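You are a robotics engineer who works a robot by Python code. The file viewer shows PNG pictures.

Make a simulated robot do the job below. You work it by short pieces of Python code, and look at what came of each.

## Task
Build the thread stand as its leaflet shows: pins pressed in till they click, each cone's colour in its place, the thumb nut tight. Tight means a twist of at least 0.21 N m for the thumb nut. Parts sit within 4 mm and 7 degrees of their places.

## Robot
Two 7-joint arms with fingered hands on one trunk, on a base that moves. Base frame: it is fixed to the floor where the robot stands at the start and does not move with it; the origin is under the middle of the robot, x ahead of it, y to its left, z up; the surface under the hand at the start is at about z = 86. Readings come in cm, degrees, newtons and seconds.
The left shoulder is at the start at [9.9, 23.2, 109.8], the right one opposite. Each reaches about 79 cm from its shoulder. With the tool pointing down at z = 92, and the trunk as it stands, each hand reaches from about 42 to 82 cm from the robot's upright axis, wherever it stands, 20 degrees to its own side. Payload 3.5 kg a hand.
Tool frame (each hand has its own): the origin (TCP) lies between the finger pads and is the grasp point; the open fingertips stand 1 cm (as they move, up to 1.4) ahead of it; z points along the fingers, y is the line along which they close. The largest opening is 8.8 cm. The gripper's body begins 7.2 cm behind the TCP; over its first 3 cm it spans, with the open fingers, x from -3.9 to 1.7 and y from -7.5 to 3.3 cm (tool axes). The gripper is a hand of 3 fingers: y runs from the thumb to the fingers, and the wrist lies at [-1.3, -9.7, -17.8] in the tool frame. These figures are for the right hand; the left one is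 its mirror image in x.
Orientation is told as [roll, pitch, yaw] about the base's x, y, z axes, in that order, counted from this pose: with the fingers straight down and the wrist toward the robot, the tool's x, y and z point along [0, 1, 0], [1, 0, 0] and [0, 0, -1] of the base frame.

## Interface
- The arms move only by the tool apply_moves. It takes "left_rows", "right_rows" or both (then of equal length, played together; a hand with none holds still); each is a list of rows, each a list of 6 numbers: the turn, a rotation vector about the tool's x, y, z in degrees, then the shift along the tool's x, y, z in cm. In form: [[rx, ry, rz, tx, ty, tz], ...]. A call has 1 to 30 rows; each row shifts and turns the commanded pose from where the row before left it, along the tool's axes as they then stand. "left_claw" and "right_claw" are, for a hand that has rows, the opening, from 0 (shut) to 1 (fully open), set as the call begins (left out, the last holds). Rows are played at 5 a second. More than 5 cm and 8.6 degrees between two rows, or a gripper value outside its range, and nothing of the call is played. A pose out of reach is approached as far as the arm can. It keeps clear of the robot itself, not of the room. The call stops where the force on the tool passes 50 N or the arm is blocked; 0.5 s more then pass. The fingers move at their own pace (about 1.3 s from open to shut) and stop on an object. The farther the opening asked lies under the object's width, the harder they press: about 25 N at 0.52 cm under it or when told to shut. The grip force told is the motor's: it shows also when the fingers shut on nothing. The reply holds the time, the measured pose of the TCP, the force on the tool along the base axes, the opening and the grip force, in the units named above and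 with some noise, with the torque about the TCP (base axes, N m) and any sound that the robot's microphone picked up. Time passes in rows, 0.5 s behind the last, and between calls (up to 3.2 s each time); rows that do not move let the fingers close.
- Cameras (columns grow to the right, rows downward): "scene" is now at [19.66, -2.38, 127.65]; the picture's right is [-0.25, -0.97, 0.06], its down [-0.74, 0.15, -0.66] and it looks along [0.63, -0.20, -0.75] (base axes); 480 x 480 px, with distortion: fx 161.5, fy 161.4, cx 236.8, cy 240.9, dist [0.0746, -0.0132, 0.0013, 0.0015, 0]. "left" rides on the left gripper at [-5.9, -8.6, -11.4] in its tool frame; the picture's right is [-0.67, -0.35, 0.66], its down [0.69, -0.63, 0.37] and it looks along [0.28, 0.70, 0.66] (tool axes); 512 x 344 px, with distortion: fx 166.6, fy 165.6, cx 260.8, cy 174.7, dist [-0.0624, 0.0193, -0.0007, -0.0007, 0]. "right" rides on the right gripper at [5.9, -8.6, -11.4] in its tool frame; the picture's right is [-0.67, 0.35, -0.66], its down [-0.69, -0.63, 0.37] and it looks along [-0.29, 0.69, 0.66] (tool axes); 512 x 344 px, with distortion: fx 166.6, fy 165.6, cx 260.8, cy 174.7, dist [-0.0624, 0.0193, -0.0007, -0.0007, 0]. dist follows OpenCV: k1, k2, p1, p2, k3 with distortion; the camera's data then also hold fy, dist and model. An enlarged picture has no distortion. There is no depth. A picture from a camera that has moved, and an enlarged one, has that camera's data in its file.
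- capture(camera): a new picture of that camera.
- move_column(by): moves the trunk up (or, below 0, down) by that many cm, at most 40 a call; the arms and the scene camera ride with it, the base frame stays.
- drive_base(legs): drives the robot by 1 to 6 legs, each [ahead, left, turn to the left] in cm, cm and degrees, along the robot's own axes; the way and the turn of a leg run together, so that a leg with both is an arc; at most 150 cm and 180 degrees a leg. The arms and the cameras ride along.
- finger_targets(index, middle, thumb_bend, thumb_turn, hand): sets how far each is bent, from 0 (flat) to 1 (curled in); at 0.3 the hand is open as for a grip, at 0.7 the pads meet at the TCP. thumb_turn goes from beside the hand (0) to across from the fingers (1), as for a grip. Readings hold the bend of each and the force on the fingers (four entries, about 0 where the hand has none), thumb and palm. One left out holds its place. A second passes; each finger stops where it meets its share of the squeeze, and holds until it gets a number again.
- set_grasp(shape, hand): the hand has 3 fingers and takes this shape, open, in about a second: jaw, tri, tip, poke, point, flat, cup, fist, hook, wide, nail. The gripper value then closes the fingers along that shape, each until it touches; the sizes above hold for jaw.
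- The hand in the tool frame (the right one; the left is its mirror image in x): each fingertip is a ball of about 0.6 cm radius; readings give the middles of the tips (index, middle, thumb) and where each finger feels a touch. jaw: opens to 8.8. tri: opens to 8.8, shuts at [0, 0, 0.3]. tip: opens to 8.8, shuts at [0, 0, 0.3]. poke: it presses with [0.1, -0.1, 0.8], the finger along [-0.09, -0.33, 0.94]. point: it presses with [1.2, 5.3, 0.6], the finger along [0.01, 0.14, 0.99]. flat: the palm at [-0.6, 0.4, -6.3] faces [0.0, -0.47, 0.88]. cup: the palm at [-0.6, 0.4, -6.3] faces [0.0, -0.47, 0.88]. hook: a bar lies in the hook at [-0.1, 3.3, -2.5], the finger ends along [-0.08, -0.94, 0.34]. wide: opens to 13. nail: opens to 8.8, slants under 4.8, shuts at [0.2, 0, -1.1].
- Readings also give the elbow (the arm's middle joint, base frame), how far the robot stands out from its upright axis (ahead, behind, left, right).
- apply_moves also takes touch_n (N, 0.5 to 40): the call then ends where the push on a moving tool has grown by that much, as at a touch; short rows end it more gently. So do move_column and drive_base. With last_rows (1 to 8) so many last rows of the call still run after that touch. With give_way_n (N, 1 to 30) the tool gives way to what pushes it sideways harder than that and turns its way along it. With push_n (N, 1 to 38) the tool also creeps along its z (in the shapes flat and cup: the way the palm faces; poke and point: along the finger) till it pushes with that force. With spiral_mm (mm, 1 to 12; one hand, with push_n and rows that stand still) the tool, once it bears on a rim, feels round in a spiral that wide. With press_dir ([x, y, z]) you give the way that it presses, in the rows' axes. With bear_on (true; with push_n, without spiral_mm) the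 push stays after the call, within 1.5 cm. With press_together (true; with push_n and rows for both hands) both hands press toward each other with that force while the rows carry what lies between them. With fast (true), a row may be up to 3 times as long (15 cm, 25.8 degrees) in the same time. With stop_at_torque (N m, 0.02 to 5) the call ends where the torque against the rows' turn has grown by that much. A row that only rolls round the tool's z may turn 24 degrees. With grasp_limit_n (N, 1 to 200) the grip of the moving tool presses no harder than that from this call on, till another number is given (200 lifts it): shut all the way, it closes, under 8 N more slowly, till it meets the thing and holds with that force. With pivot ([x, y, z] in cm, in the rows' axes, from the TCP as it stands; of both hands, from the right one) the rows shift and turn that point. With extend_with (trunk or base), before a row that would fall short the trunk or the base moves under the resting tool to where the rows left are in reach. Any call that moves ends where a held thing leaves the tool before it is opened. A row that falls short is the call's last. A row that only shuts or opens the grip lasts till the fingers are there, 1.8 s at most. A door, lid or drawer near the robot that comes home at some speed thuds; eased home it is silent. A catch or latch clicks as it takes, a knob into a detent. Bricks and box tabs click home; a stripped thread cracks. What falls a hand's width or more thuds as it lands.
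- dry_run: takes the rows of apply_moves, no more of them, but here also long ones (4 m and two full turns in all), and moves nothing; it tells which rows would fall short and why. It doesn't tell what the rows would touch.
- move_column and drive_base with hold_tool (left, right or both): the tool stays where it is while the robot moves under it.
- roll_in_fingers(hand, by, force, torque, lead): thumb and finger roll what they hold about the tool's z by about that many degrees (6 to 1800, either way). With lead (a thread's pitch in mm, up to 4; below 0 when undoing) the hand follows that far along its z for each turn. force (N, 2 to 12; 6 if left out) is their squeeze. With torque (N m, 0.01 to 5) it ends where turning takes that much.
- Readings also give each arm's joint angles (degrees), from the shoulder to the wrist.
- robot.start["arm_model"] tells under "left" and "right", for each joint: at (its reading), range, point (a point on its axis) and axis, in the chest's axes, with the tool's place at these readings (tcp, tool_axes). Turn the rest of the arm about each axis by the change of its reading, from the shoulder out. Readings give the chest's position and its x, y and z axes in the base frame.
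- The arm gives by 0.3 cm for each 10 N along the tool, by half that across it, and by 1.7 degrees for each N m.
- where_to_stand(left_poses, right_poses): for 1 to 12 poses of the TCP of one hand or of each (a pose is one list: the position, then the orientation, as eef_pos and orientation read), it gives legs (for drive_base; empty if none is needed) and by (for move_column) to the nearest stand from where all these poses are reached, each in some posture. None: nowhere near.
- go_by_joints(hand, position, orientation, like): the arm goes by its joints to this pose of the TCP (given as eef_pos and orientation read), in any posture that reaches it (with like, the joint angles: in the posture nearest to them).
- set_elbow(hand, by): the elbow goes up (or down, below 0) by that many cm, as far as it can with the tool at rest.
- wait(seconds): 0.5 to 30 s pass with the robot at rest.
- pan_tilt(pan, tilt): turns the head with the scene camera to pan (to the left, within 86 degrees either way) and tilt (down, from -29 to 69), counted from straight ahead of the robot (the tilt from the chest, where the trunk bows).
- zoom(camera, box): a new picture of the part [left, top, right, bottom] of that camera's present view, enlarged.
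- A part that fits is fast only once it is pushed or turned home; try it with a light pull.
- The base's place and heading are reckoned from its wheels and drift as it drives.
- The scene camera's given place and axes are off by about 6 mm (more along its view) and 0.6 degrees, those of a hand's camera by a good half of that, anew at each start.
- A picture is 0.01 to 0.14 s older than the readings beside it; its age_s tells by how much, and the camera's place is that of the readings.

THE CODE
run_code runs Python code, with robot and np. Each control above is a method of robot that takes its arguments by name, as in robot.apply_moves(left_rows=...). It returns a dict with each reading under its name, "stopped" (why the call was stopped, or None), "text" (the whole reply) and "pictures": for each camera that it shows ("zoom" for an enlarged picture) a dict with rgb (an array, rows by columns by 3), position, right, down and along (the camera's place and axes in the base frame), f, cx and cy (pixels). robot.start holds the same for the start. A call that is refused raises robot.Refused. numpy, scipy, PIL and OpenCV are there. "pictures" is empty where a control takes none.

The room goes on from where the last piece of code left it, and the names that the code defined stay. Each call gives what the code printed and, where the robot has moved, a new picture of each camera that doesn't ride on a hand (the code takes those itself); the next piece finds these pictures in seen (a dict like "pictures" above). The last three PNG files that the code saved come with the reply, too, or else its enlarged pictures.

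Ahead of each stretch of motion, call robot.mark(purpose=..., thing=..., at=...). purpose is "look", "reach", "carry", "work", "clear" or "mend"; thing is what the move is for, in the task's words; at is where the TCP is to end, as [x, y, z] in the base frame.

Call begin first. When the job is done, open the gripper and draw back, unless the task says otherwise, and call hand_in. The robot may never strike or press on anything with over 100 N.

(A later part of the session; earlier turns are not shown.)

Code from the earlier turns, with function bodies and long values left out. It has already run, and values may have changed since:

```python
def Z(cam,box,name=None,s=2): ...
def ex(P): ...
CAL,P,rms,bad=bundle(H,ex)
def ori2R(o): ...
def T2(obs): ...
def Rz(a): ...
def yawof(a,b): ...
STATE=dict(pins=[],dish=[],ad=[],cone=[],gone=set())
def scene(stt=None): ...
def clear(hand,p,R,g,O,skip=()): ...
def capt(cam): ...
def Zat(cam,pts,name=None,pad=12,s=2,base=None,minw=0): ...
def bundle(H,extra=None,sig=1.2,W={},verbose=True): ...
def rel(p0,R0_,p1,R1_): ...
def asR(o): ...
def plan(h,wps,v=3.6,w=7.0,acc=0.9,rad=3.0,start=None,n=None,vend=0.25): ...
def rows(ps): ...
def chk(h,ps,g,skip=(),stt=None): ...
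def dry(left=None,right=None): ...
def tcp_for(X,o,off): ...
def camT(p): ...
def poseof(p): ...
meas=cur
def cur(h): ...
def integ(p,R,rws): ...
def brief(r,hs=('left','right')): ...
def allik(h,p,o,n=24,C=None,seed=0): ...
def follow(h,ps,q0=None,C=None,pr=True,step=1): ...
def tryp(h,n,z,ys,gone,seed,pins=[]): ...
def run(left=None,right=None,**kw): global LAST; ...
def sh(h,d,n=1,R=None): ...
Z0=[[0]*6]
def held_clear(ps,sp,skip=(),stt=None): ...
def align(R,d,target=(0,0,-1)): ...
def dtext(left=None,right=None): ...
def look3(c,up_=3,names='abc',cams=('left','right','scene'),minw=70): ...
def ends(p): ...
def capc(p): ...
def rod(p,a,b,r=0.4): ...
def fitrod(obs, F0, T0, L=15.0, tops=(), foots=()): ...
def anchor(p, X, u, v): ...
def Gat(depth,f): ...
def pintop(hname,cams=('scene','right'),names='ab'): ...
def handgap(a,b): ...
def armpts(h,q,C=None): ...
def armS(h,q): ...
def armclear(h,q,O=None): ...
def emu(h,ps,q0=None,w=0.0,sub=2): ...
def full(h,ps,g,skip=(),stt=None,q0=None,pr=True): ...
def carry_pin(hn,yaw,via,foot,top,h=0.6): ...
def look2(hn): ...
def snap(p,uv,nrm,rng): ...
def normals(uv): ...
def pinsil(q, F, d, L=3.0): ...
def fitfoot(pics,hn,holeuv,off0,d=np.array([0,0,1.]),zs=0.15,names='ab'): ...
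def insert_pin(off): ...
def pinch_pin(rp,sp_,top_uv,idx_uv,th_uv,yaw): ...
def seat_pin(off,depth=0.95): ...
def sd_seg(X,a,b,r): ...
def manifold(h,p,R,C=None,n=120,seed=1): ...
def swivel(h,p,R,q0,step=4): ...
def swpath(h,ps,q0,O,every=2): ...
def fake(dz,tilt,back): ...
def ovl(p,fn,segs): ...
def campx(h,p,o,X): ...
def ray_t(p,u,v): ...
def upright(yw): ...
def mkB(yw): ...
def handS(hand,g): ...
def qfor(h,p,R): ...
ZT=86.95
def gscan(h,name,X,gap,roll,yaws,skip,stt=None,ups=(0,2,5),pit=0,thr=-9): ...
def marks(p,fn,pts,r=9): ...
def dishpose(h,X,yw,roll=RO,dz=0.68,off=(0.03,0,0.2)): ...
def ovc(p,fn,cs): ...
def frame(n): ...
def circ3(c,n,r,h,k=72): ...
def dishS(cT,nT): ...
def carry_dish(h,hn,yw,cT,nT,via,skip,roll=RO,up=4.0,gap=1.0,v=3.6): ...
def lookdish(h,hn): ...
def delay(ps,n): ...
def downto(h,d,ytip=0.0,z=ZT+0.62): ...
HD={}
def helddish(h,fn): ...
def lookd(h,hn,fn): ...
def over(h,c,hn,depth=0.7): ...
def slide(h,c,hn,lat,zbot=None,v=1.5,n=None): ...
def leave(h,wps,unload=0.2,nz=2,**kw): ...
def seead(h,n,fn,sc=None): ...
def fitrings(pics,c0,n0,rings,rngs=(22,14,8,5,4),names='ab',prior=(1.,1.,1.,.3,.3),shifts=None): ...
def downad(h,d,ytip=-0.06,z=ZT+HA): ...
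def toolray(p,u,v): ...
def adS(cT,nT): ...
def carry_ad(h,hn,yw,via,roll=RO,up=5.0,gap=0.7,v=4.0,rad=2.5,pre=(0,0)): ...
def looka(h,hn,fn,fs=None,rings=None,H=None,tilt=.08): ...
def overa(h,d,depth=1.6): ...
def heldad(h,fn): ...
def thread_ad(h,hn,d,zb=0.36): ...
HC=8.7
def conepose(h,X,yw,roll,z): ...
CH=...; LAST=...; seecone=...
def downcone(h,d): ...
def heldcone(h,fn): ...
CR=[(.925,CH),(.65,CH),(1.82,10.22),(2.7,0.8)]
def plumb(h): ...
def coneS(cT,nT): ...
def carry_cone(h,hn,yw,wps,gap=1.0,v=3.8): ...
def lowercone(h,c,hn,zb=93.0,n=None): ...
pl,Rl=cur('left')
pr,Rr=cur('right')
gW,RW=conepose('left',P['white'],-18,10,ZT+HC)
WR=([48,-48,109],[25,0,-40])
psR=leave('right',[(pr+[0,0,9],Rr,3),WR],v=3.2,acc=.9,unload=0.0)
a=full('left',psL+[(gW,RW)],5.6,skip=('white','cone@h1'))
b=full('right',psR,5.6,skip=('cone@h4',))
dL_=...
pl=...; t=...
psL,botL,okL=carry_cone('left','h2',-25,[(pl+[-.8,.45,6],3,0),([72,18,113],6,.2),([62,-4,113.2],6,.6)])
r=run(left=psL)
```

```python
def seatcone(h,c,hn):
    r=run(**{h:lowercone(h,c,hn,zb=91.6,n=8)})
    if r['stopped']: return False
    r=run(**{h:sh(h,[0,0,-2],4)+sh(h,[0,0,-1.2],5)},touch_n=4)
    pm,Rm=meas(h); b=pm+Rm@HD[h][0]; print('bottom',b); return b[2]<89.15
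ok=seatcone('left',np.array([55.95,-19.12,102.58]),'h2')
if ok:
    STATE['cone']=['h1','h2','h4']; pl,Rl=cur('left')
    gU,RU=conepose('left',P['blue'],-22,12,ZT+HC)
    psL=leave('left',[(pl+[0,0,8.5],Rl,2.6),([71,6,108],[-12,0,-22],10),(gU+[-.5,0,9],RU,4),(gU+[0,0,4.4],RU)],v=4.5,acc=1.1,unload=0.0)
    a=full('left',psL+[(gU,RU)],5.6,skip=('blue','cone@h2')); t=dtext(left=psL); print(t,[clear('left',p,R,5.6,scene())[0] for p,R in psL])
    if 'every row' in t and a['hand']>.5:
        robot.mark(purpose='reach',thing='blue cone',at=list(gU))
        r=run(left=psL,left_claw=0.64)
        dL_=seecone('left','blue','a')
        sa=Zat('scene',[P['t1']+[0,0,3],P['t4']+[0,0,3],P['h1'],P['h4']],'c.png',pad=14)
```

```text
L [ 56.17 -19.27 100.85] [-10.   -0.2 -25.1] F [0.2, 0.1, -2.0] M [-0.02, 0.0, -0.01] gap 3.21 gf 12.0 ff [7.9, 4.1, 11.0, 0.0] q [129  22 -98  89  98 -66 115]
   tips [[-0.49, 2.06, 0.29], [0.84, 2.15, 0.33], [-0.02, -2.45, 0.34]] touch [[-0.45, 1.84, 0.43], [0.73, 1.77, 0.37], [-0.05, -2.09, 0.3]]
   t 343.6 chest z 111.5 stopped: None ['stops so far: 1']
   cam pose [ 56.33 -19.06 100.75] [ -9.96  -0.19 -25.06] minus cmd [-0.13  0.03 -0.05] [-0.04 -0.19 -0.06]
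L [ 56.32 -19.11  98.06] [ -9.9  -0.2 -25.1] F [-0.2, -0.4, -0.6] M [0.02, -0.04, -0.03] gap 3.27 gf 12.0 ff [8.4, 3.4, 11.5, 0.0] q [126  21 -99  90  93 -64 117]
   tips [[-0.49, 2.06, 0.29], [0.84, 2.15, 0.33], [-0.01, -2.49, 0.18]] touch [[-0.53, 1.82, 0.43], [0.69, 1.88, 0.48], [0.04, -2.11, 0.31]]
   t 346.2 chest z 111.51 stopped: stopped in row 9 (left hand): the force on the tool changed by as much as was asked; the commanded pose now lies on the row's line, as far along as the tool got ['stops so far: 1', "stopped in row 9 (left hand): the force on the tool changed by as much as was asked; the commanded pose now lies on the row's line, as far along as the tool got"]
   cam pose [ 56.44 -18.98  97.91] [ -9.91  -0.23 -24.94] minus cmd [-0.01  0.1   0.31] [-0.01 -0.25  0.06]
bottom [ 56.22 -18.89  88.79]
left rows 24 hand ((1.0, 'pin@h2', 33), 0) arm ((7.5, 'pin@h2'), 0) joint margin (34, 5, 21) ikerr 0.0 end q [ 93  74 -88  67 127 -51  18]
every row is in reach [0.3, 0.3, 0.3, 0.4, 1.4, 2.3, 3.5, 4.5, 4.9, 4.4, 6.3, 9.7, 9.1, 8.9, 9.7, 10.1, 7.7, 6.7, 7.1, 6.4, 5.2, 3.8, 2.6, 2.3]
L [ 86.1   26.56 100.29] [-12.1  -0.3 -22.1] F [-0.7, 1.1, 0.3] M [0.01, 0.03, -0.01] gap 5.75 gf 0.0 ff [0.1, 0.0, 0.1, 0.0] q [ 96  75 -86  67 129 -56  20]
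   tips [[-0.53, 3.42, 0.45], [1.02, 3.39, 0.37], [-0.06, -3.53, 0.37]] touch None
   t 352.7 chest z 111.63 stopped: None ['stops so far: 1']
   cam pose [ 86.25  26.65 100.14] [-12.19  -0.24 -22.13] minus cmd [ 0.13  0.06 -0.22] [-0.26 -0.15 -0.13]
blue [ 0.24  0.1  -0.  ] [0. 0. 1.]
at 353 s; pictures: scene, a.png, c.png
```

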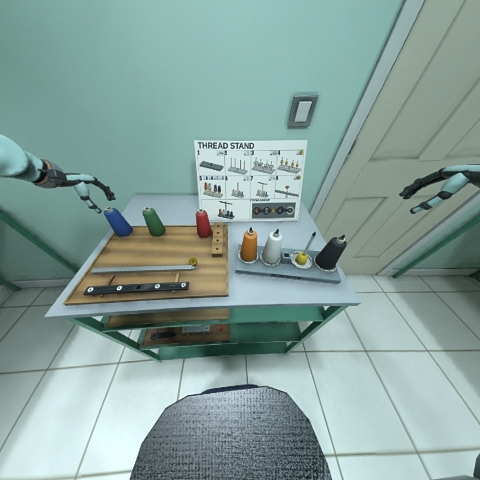

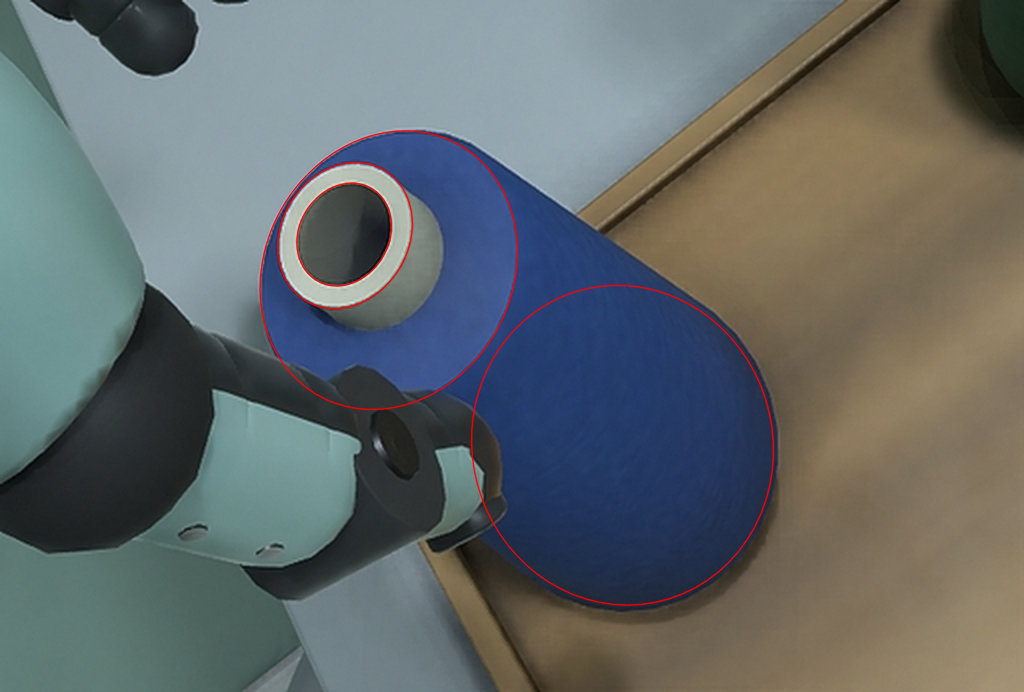

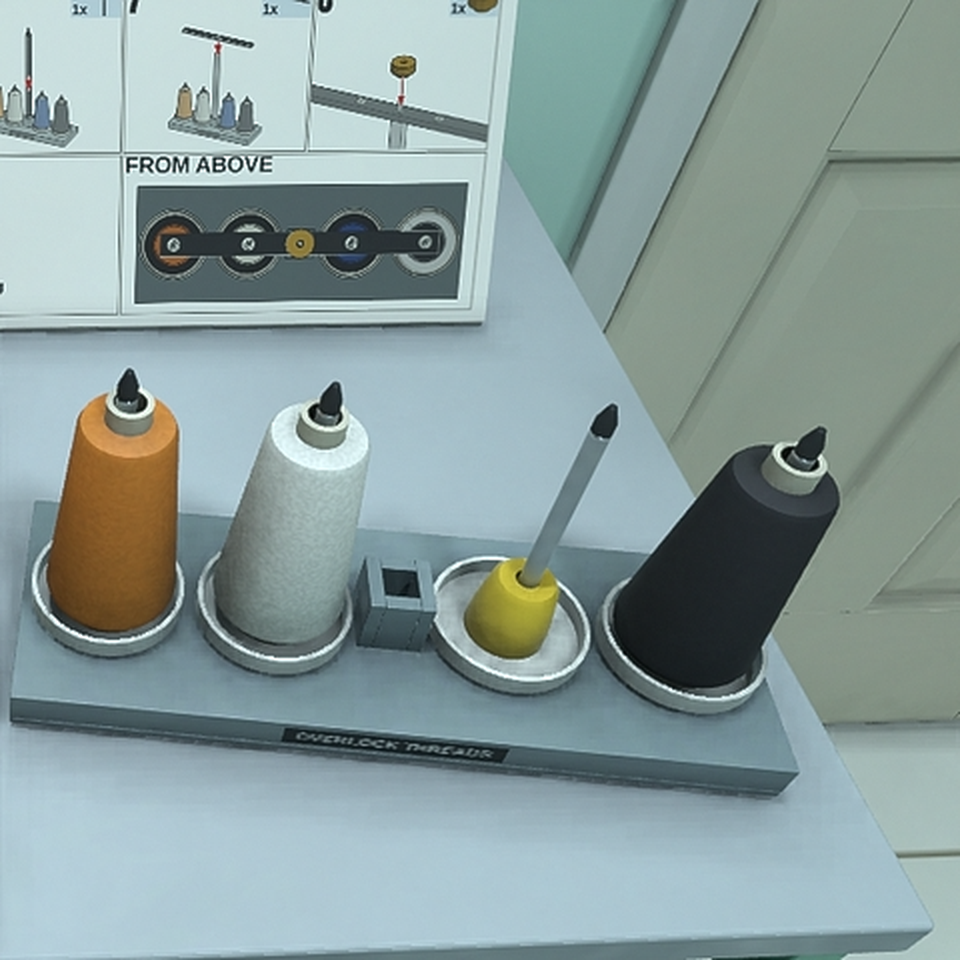

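```python
r=run(left=downcone('left',dL_))
if not r['stopped']:
    r=run(left=Z0,left_claw=0.3,grasp_limit_n=12)
    heldcone('left','c'); STATE['gone'].add('blue')
    pl=cur('left')[0]
    psL,botL,okL=carry_cone('left','h3',-35,[(pl+[-.5,0,6],3.5,0),([72,17,113],8,.2),([59,-6,113.2],8,.7)],v=4.2); t=dtext(left=psL); hg=handgap(psL,[cur('right')]); print(okL,t,hg[-4:])
    if okL and 'every row' in t and min(hg)>3:
        robot.mark(purpose='carry',thing='blue cone',at=list(botL))
        r=run(left=psL)
        la,cL,nL=looka('left','h3','a','b',rings=CR,H=CH)
```

```text
L [86.17 26.73 96.03] [-12.1  -0.3 -22.2] F [-0.5, -0.5, -1.7] M [0.03, 0.01, -0.02] gap 5.75 gf 0.0 ff [0.0, 0.1, 0.0, 0.0] q [ 92  74 -86  68 126 -51  18]
   tips [[-0.53, 3.42, 0.45], [1.02, 3.39, 0.37], [-0.06, -3.53, 0.37]] touch None
   t 354.1 chest z 111.63 stopped: None ['stops so far: 1']
   cam pose [86.24 26.76 95.8 ] [-12.1   -0.22 -22.1 ] minus cmd [ 0.06  0.12 -0.17] [-0.17 -0.16 -0.1 ]
L [86.23 26.72 96.09] [-12.1  -0.3 -22.1] F [0.15, -0.05, 0.45] M [-0.02, -0.05, -0.03] gap 3.4 gf 11.9 ff [6.6, 4.6, 10.7, 0.1] q [ 92  74 -86  67 126 -51  18]
   tips [[-0.44, 2.26, 0.25], [0.99, 2.26, 0.39], [-0.05, -2.45, 0.24]] touch [[-0.28, 2.06, 0.39], [0.91, 1.84, 0.34], [0.0, -1.95, 0.29]]
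   t 355.4 chest z 111.64 stopped: None ['stops so far: 1']
   cam pose [86.35 26.68 95.85] [-12.04  -0.37 -22.13] minus cmd [ 0.17  0.03 -0.11] [-0.17 -0.32 -0.13]
left [86.29 26.73 98.25] [0. 0. 1.] (array([ 1.86, -0.15,  8.74]), array([-0.21,  0.01, -0.98])) axis at tips [ 0.09 -0.08  0.3 ]
left rows 26 hand ((8.4, 'green', 0), 6) arm ((15.8, 'green'), 0) joint margin (33, 2, 25) ikerr 0.0 end q [135  10 -86  62 116 -72  91]
[(6.4, 'green'), (6.5, 'green'), (6.6, 'green'), (6.6, 'green'), (6.2, 'green'), (5.2, 'green'), (4.0, 'green'), (3.3, 'green'), (4.4, 'green'), (6.5, 'green'), (8.9, 'green'), (11.3, 'green'), (11.4, 'red'), (10.8, 'red'), (11.2, 'red'), (8.3, 'pin@h1'), (4.7, 'pin@h1'), (2.3, 'pin@h1'), (2.1, 'pin@h1'), (2.1, 'pin@h2'), (2.0, 'pin@h2'), (2.6, 'pin@h2'), (2.1, 'pin@h3'), (2.0, 'pin@h3'), (1.8, 'pin@h3'), (1.2, 'pin@h3'), (0.6, 'pin@h3')]
True every row is in reach [14, 12, 12, 12]
L [ 51.77 -27.93 111.54] [-12.1  -0.4 -35. ] F [0.2, 0.1, -0.8] M [-0.04, 0.0, 0.01] gap 3.19 gf 12.0 ff [6.1, 4.3, 10.4, 0.0] q [128   9 -73  64 106 -82  95]
   tips [[-0.52, 2.17, 0.42], [0.99, 2.26, 0.39], [0.01, -2.36, 0.28]] touch [[-0.34, 1.86, 0.46], [0.9, 1.85, 0.35], [0.05, -1.97, 0.34]]
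   t 362.1 chest z 111.56 stopped: None ['stops so far: 1']
   cam pose [ 51.85 -27.8  111.49] [-12.16  -0.33 -34.96] minus cmd [-0.03  0.03 -0.1 ] [-0.32 -0.17  0.04]
left bottom [ 51.6  -27.88 102.56] [0.02 0.03 1.  ] minus top [-0.16 -0.14  0.9 ] top in tool [-0.36 -0.15 -2.37]
at 362 s; pictures: scene, c.png, a.png, b.png
```

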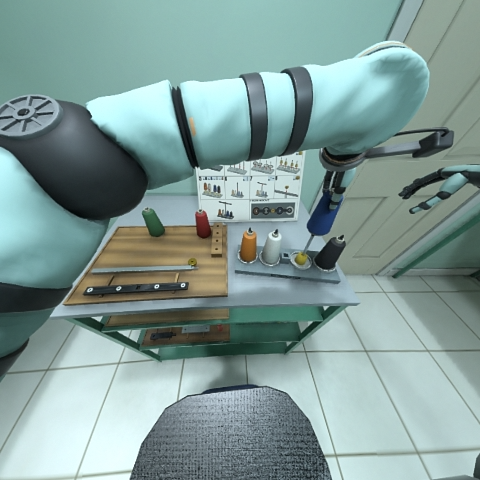

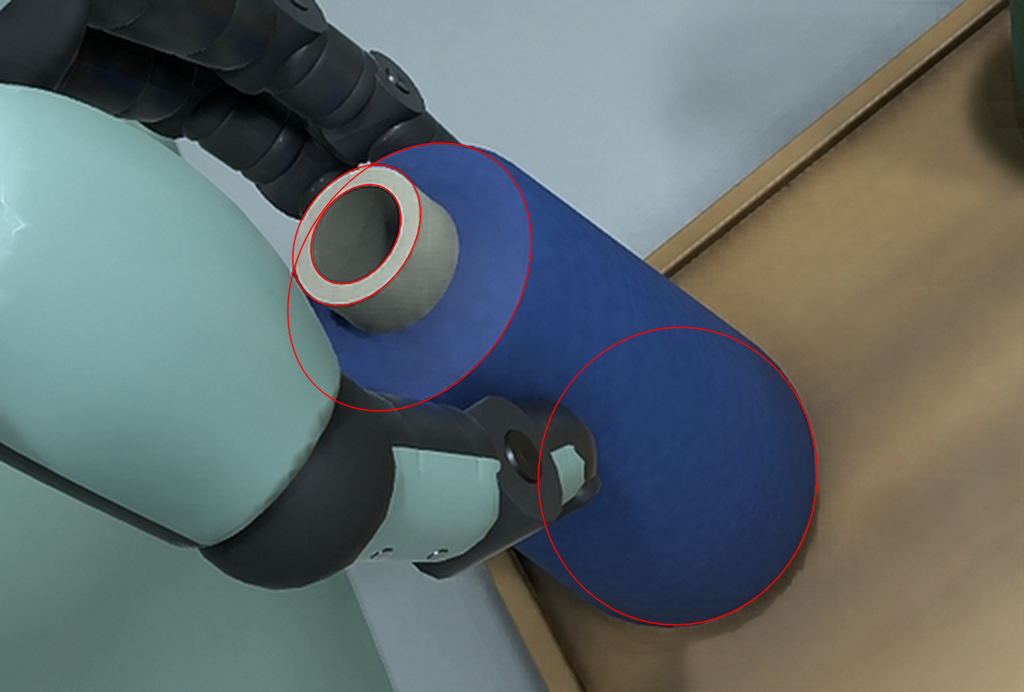

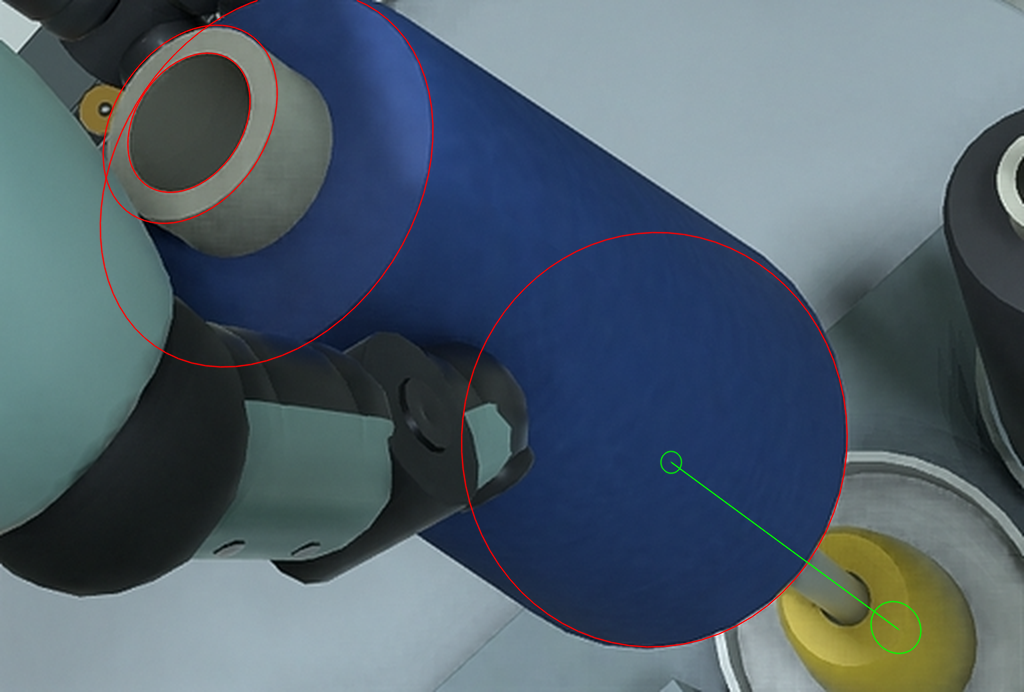

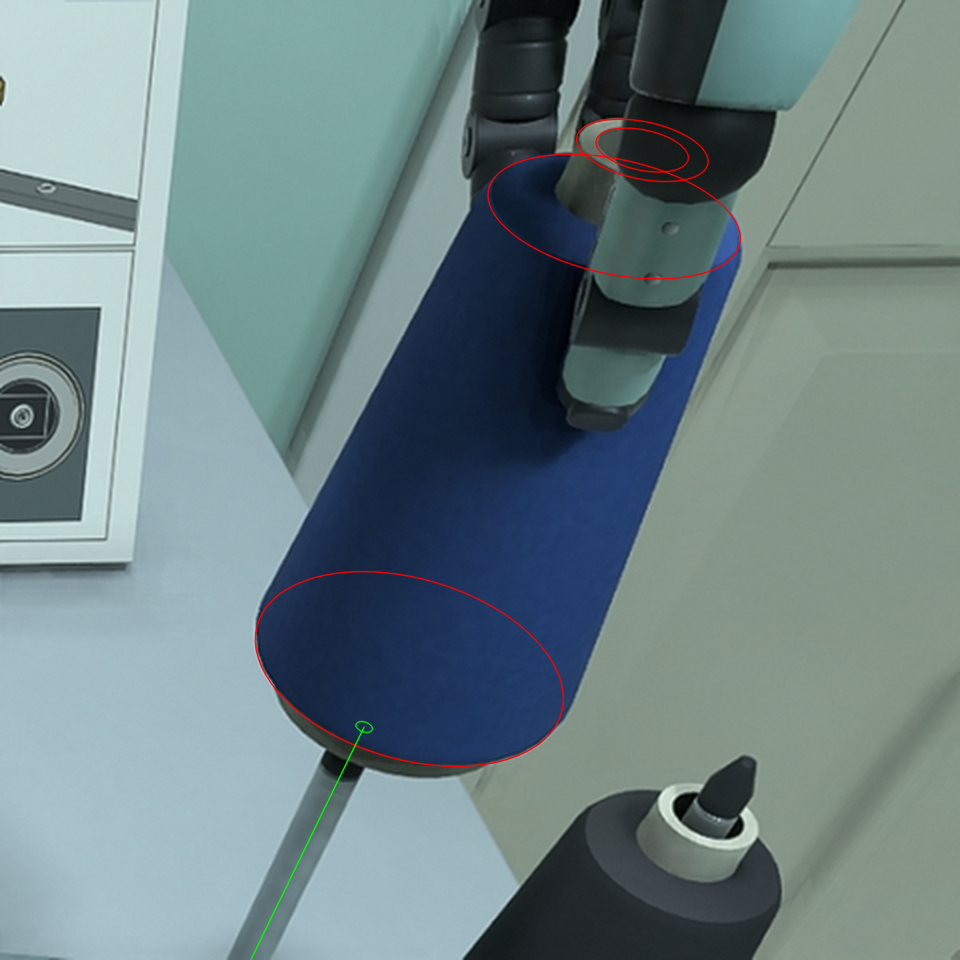

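```python
ok=seatcone('left',np.array([51.72,-27.72,102.56]),'h3'); STATE['cone']=['h1','h2','h3','h4']; print(ok)
mA=(P['mshF']+P['mshB'])/2; mB=(P['mendF']+P['mendB'])/2; mA[2]=mB[2]=ZT+0.65
dm=(mA-mB)/np.linalg.norm(mA-mB); ML=np.linalg.norm(mA-mB); print(mA,mB,ML,yawof(mB,mA),np.linalg.norm(P['mtip']-mB))
yS=yawof(P['h4'],P['h1'])-90; print(yS)
O=scene()
for sM,off in ((15.0,18),(16.0,18),(15,10)):
    ym=yawof(mB,mA)+90
    Rg=ori2R([off,0,ym]); gG=tcp_for(mB+dm*sM,Rg,[0.1,0,0.3]); q,e,m=qfor('left',gG,Rg)
    print(sM,off,'pick',gG,clear('left',gG,Rg,3,O,('mast',)),q.round(),e,armclear('left',q,O))
    Rs=ori2R([off-90,0,yS])
    for zb in (88.2,92.5,103):
        gs=tcp_for(np.r_[P['sock'][:2],zb+sM],Rs,[0.1,0,0.3]); qs=swivel('left',gs,Rs,np.array([60,10,-55,100,30,-50,130.]))
        print('   ',zb,gs,clear('left',gs,Rs,3,O),(qs[0].round(),qs[-1].round()) if qs else None,min(armclear('left',x,O) for x in qs) if qs else None)
```

```text
L [ 51.76 -27.85 100.77] [-12.1  -0.4 -35. ] F [0.5, 0.2, -1.9] M [-0.01, 0.01, -0.03] gap 3.19 gf 12.3 ff [6.1, 4.4, 10.4, 0.0] q [119   8 -81  72  93 -73 102]
   tips [[-0.52, 2.17, 0.42], [0.99, 2.26, 0.39], [0.01, -2.36, 0.28]] touch [[-0.33, 1.9, 0.41], [0.95, 1.9, 0.33], [0.12, -2.03, 0.31]]
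   t 364.1 chest z 111.71 stopped: None ['stops so far: 1']
   cam pose [ 51.87 -27.77 100.64] [-12.24  -0.25 -35.02] minus cmd [-0.01  0.1   0.01] [-0.34 -0.06 -0.02]
L [ 51.85 -27.96  97.96] [-12.1  -0.4 -35. ] F [-1.3, -0.3, -0.2] M [0.03, 0.0, -0.04] gap 3.21 gf 12.0 ff [6.4, 4.6, 10.6, 0.1] q [116   7 -83  72  89 -71 104]
   tips [[-0.44, 2.24, 0.29], [0.99, 2.26, 0.39], [0.01, -2.36, 0.28]] touch [[-0.34, 1.84, 0.29], [0.87, 1.85, 0.36], [0.0, -1.94, 0.26]]
   t 366.6 chest z 111.7 stopped: stopped in row 9 (left hand): the force on the tool changed by as much as was asked; the commanded pose now lies on the row's line, as far along as the tool got ['stops so far: 1', "stopped in row 9 (left hand): the force on the tool changed by as much as was asked; the commanded pose now lies on the row's line, as far along as the tool got"]
   cam pose [ 51.84 -27.89  97.83] [-12.18  -0.29 -34.98] minus cmd [-0.04 -0.02  0.4 ] [-0.31 -0.14  0.02]
bottom [ 51.74 -27.84  88.9 ]
True
[61.53  5.98 87.6 ] [70.35 33.42 87.6 ] 28.824843619015322 -107.82535643012964 30.939150899439788
-25.858754262876516
15.0 18 pick [65.7  18.96 87.85] (1.7, 'bar', 27) [ 82.  71. -83. 127.  71. -97. 105.] 6.7663375492854e-05 (8.4, 'bar')
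    88.2 [ 53.95 -23.05 103.39] (2.2, 'pin@h1', 54) (array([ 46., -23., -11.,  99.,  48., -81.,  75.]), array([ 96.,  32., -82., 101.,  19., -31., 170.])) (2.5, 'table')
    92.5 [ 53.95 -23.05 107.69] (5.7, 'pin@h1', 54) (array([ 53., -20., -11., 100.,  50., -85.,  84.]), array([102.,  35., -82., 102.,  27., -30., 167.])) (2.9, 'table')
    103 [ 53.95 -23.05 118.19] (15.3, 'pin@h2', 13) (array([ 71., -21.,  -1.,  98.,  55., -98.,  96.]), array([125.,  39., -91., 100.,  39., -21., 172.])) (6.7, 'bar')
16.0 18 pick [65.4  18.01 87.85] (1.7, 'bar', 27) [ 83.  69. -83. 127.  72. -99. 107.] 6.648980567643692e-05 (8.4, 'bar')
    88.2 [ 53.95 -23.05 104.39] (2.9, 'pin@h1', 54) (array([ 48., -18., -14.,  99.,  50., -80.,  80.]), array([ 98.,  33., -82., 102.,  21., -31., 169.])) (2.5, 'table')
    92.5 [ 53.95 -23.05 108.69] (6.6, 'pin@h2', 16) (array([ 55., -20., -10., 100.,  51., -86.,  85.]), array([104.,  35., -82., 102.,  29., -30., 167.])) (3.1, 'table')
    103 [ 53.95 -23.05 119.19] (16.3, 'pin@h2', 13) (array([ 73., -21.,  -0.,  97.,  55., -99.,  97.]), array([126.,  40., -92.,  99.,  42., -20., 170.])) (7.2, 'bar')
15 10 pick [65.72 19.   87.88] (1.7, 'bar', 27) [ 77.  75. -77. 127.  68. -87. 101.] 6.035435554617898e-05 (8.8, 'bar')
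    88.2 [ 53.96 -23.03 103.35] (1.5, 'pin@h1', 54) (array([ 42., -22., -12.,  99.,  51., -72.,  71.]), array([ 85.,  30., -73., 101.,  12., -28., 167.])) (2.4, 'table')
    92.5 [ 53.96 -23.03 107.65] (4.5, 'pin@h1', 55) (array([ 49., -21., -11., 100.,  51., -76.,  80.]), array([ 91.,  32., -73., 102.,  20., -30., 166.])) (2.6, 'table')
    103 [ 53.96 -23.03 118.15] (14.5, 'pin@h1', 55) (array([ 67., -19.,  -5.,  99.,  54., -88.,  96.]), array([111.,  38., -78., 101.,  33., -27., 172.])) (5.5, 'table')
at 367 s; pictures: scene
```

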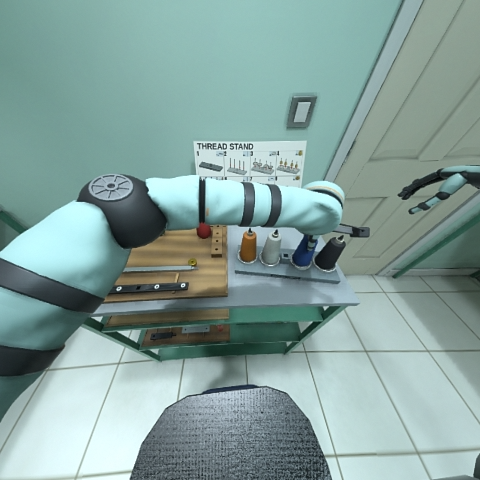

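```python
import inspect
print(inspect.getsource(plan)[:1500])
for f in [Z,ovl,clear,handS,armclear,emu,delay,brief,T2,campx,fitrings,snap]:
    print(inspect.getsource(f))
s=capt('scene')
from PIL import Image
Image.fromarray(s['rgb']).resize((960,960),Image.LANCZOS).save('/tmp/s.png')
l=capt('left'); Image.fromarray(l['rgb']).resize((1024,688),Image.LANCZOS).save('/tmp/l.png')
print(LAST['text'])
```

```text
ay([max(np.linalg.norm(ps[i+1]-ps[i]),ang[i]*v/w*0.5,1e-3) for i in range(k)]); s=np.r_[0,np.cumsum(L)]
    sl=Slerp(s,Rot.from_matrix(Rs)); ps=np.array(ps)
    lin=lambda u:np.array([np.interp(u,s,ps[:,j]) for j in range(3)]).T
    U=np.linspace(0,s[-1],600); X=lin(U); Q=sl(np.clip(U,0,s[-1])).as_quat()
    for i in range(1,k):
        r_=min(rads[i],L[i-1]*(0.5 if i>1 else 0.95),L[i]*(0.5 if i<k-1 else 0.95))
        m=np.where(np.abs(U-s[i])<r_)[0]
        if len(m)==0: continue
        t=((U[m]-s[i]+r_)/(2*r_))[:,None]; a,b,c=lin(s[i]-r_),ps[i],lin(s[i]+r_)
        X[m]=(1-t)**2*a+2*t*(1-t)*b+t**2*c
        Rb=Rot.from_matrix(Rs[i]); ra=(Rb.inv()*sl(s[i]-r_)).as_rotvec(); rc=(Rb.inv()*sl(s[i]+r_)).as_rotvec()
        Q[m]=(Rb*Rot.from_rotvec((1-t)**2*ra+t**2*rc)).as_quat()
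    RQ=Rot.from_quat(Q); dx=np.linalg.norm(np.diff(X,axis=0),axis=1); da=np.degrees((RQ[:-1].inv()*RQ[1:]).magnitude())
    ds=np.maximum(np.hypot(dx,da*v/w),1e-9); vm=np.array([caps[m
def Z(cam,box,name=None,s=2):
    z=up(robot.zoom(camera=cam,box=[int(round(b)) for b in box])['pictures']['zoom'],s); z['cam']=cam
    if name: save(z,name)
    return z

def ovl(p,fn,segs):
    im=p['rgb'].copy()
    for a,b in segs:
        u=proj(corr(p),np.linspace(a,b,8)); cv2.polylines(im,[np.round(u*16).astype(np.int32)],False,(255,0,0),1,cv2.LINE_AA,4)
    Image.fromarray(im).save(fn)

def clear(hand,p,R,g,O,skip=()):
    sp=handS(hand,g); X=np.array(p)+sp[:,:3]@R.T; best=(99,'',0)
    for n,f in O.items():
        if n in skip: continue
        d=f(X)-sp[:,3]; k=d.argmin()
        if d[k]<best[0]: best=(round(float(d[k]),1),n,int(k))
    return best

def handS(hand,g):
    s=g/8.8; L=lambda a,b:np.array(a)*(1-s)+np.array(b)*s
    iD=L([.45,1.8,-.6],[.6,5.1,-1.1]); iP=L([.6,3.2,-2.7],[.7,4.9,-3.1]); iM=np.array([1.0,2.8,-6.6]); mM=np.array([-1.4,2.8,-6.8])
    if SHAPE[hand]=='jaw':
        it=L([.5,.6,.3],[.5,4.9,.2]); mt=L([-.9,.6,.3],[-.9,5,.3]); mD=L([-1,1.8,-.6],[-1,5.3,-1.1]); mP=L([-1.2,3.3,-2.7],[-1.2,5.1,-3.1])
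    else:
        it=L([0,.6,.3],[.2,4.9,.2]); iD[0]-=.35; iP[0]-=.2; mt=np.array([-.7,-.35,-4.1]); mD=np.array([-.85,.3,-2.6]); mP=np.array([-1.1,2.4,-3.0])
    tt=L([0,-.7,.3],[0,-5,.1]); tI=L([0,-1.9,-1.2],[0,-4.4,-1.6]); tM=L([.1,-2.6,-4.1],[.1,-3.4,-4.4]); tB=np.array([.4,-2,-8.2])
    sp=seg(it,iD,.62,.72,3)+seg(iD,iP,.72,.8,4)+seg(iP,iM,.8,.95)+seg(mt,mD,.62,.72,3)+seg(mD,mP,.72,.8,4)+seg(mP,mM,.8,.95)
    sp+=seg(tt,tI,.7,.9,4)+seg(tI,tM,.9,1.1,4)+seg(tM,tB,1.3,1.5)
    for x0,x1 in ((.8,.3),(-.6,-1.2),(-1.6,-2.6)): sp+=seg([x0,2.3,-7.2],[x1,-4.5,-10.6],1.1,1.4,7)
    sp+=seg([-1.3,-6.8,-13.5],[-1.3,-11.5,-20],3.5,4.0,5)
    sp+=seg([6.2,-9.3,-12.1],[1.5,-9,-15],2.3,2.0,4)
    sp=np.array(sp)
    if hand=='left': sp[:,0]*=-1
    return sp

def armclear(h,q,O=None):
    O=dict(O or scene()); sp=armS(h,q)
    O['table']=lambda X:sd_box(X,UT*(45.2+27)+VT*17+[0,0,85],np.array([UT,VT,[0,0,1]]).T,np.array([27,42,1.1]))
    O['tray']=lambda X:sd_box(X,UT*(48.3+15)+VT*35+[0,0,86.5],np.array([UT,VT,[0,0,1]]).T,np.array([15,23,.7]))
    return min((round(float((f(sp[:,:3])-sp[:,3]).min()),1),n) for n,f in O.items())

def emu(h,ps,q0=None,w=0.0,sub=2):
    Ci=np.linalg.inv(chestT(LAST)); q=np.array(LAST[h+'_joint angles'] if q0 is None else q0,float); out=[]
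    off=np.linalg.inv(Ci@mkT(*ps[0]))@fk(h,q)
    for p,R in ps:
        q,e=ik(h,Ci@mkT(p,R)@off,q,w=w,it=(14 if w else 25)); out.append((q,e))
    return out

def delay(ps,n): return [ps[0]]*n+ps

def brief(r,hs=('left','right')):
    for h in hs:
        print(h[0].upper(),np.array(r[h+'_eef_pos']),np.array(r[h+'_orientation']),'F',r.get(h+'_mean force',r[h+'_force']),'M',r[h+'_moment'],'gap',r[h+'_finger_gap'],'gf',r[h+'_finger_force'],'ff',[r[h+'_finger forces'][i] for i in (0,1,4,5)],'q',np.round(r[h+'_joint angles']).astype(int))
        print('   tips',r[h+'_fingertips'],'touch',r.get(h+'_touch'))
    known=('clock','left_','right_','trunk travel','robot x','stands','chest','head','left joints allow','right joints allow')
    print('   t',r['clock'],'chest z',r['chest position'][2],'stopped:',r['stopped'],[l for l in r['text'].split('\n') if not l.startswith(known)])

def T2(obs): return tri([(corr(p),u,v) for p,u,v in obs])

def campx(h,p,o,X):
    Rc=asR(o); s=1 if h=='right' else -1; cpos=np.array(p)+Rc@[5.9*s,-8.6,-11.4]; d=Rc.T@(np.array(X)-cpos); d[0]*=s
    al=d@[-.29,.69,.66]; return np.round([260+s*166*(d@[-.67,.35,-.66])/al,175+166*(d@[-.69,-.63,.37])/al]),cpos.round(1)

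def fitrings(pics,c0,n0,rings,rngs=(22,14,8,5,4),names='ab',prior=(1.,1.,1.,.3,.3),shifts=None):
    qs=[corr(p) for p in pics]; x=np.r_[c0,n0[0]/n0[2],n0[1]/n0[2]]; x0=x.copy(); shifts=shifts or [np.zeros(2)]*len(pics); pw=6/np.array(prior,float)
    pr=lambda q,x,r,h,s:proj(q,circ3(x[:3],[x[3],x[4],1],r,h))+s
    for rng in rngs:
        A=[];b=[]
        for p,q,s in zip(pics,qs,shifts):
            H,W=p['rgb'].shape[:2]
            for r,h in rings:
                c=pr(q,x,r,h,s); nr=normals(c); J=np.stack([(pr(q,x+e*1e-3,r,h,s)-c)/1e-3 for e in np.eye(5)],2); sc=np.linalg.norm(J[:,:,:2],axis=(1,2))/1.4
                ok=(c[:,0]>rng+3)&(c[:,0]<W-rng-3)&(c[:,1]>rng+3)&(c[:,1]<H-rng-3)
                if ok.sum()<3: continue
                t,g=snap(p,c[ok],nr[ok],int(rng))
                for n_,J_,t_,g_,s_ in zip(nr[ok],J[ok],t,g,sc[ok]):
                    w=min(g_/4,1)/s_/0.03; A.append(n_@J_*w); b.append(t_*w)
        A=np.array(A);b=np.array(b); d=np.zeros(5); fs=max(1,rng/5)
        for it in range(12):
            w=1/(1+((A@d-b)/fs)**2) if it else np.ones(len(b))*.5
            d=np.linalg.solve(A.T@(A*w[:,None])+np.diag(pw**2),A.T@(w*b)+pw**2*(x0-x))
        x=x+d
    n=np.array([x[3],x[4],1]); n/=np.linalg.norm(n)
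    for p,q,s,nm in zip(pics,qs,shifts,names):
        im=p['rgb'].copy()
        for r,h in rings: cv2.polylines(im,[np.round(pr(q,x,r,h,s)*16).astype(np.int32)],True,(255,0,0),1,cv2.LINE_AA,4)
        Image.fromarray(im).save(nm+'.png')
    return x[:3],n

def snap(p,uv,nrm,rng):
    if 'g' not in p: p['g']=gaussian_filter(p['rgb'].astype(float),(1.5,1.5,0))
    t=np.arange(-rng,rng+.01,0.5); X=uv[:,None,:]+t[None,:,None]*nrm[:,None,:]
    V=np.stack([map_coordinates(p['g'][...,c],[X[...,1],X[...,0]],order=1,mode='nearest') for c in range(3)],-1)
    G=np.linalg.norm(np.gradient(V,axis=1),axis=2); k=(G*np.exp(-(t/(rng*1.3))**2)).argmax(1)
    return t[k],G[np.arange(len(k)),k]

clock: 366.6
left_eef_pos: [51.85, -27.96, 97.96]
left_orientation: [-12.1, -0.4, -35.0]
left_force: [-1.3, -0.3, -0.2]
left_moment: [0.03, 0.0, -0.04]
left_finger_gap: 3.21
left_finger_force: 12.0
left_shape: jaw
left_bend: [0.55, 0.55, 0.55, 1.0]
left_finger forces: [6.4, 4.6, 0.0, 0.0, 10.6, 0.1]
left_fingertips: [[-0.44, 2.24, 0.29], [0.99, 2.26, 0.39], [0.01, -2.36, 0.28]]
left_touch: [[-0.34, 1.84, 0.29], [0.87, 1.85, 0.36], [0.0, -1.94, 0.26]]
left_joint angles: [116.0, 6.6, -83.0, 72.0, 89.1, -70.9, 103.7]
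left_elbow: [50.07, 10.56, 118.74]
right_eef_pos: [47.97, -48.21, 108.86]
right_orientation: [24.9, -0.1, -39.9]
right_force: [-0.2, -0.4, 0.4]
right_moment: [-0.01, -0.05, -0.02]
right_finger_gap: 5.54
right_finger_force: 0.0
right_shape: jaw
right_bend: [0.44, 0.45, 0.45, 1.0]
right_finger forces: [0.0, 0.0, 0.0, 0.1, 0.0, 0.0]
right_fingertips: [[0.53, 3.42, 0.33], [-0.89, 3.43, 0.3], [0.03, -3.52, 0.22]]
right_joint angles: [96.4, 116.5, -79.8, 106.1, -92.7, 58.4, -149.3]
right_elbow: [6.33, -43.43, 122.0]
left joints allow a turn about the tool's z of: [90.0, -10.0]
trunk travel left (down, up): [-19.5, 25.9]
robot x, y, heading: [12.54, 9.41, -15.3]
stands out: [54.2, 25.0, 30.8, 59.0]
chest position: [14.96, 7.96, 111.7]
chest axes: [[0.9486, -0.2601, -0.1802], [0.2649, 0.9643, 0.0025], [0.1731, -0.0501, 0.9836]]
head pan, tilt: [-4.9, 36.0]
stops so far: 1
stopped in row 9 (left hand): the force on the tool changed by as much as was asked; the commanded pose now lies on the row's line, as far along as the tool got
at 367 s; pictures: s.png, l.png
```

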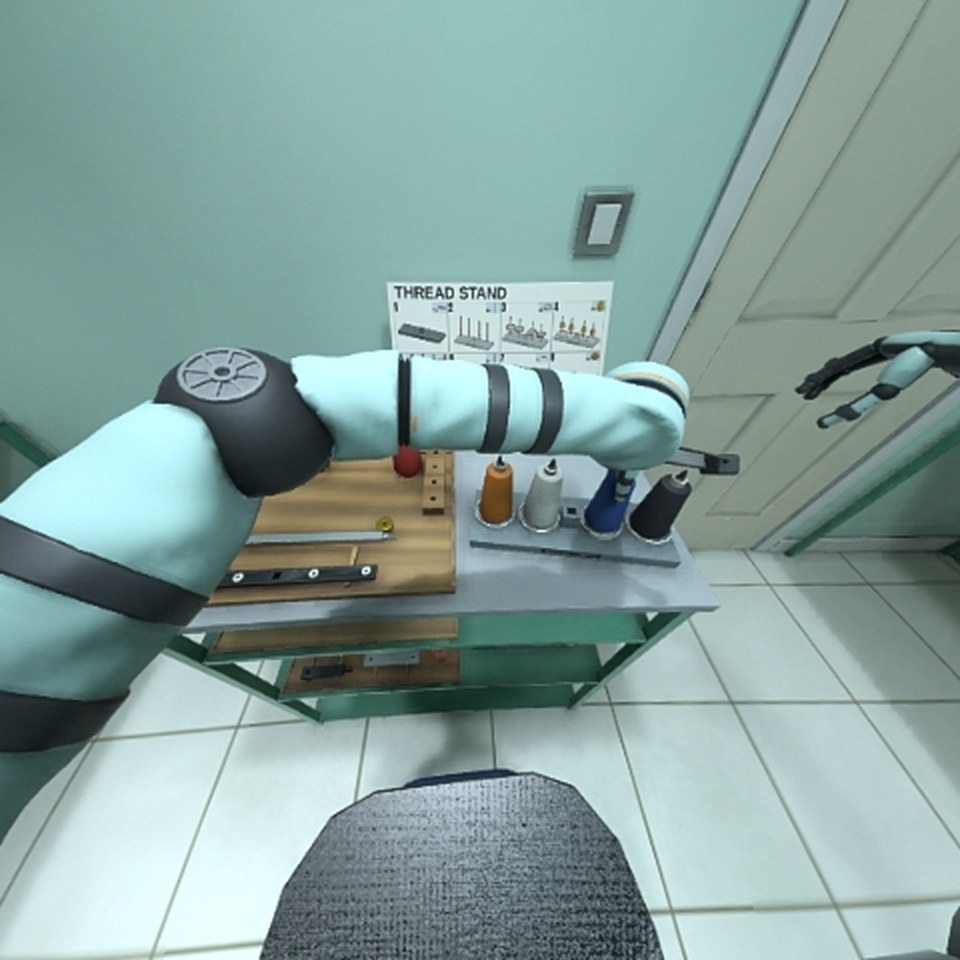

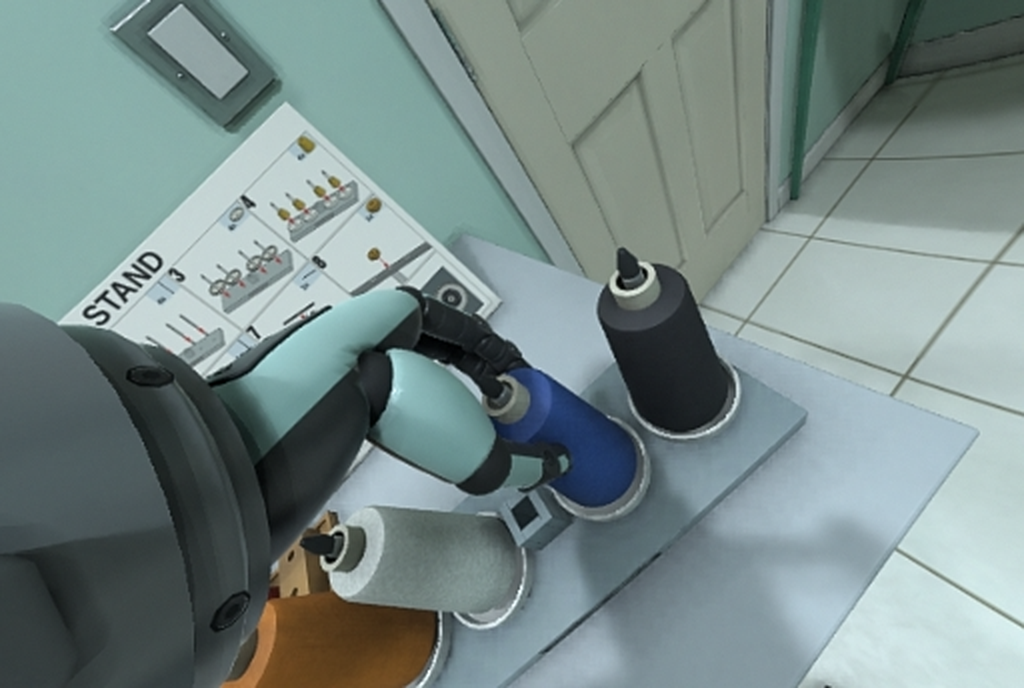

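```python
yb=yS
def sq(c,a,yaw,z=None):
    c=np.array(c,float).copy()
    if z is not None: c[2]=z
    R=Rz(yaw); pts=[c+R@[sx*a/2,sy*a/2,0] for sx,sy in ((1,1),(1,-1),(-1,-1),(-1,1))]
    return [(pts[i],pts[(i+1)%4]) for i in range(4)]
zl=Zat('left',[P['sock']],'zl0',pad=22,s=2)
ovl(zl,'a.png',sq(P['sock'],1.4,yS)+sq(P['sock'],2.5,yS))
zs=Zat('scene',[P['sock']],'zs0',pad=16,s=2)
ovl(zs,'b.png',sq(P['sock'],1.4,yS)+sq(P['sock'],2.5,yS))
zm=Zat('scene',[P['mtip'],P['nut'],mA-dm*8],'zm0',pad=14,s=2)
ovl(zm,'c.png',[(P['mshF'],P['mendF']),(P['mshB'],P['mendB']),(P['mshF'],P['mshB'])])
print(zl['rgb'].shape,zs['rgb'].shape)
```

```text
Traceback (most recent call last):
  File "code192", line 7, in <module>
    zl=Zat('left',[P['sock']],'zl0',pad=22,s=2)
  File "code17", line 7, in Zat
    return Z(cam,[*lo,*hi],name,s)
  File "code8", line 13, in Z
    if name: save(z,name)
             ~~~~^^^^^^^^
  File "code1", line 5, in save
    Image.fromarray(p['rgb']).save(name)
    ~~~~~~~~~~~~~~~~~~~~~~~~~~~~~~^^^^^^
ValueError: unknown file extension:
at 367 s; pictures: 1077_zoom.png
```

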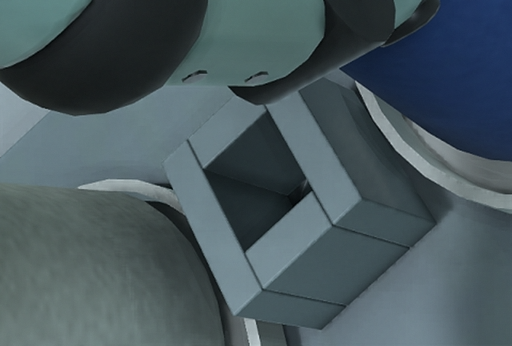

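```python
zl=Zat('left',[P['sock']],None,pad=26,s=2)
ovl(zl,'a.png',sq(P['sock'],1.4,yS)+sq(P['sock'],2.5,yS))
zs=Zat('scene',[P['sock']],None,pad=16,s=2)
ovl(zs,'b.png',sq(P['sock'],1.4,yS)+sq(P['sock'],2.5,yS))
zm=Zat('scene',[P['mtip'],P['nut'],mA-dm*8],None,pad=14,s=2)
ovl(zm,'c.png',[(P['mshF'],P['mendF']),(P['mshB'],P['mendB']),(P['mshF'],P['mshB'])])
print(zl['rgb'].shape,zs['rgb'].shape)
```

```text
(692, 1024, 3) (960, 960, 3)
at 367 s; pictures: a.png, b.png, c.png
```

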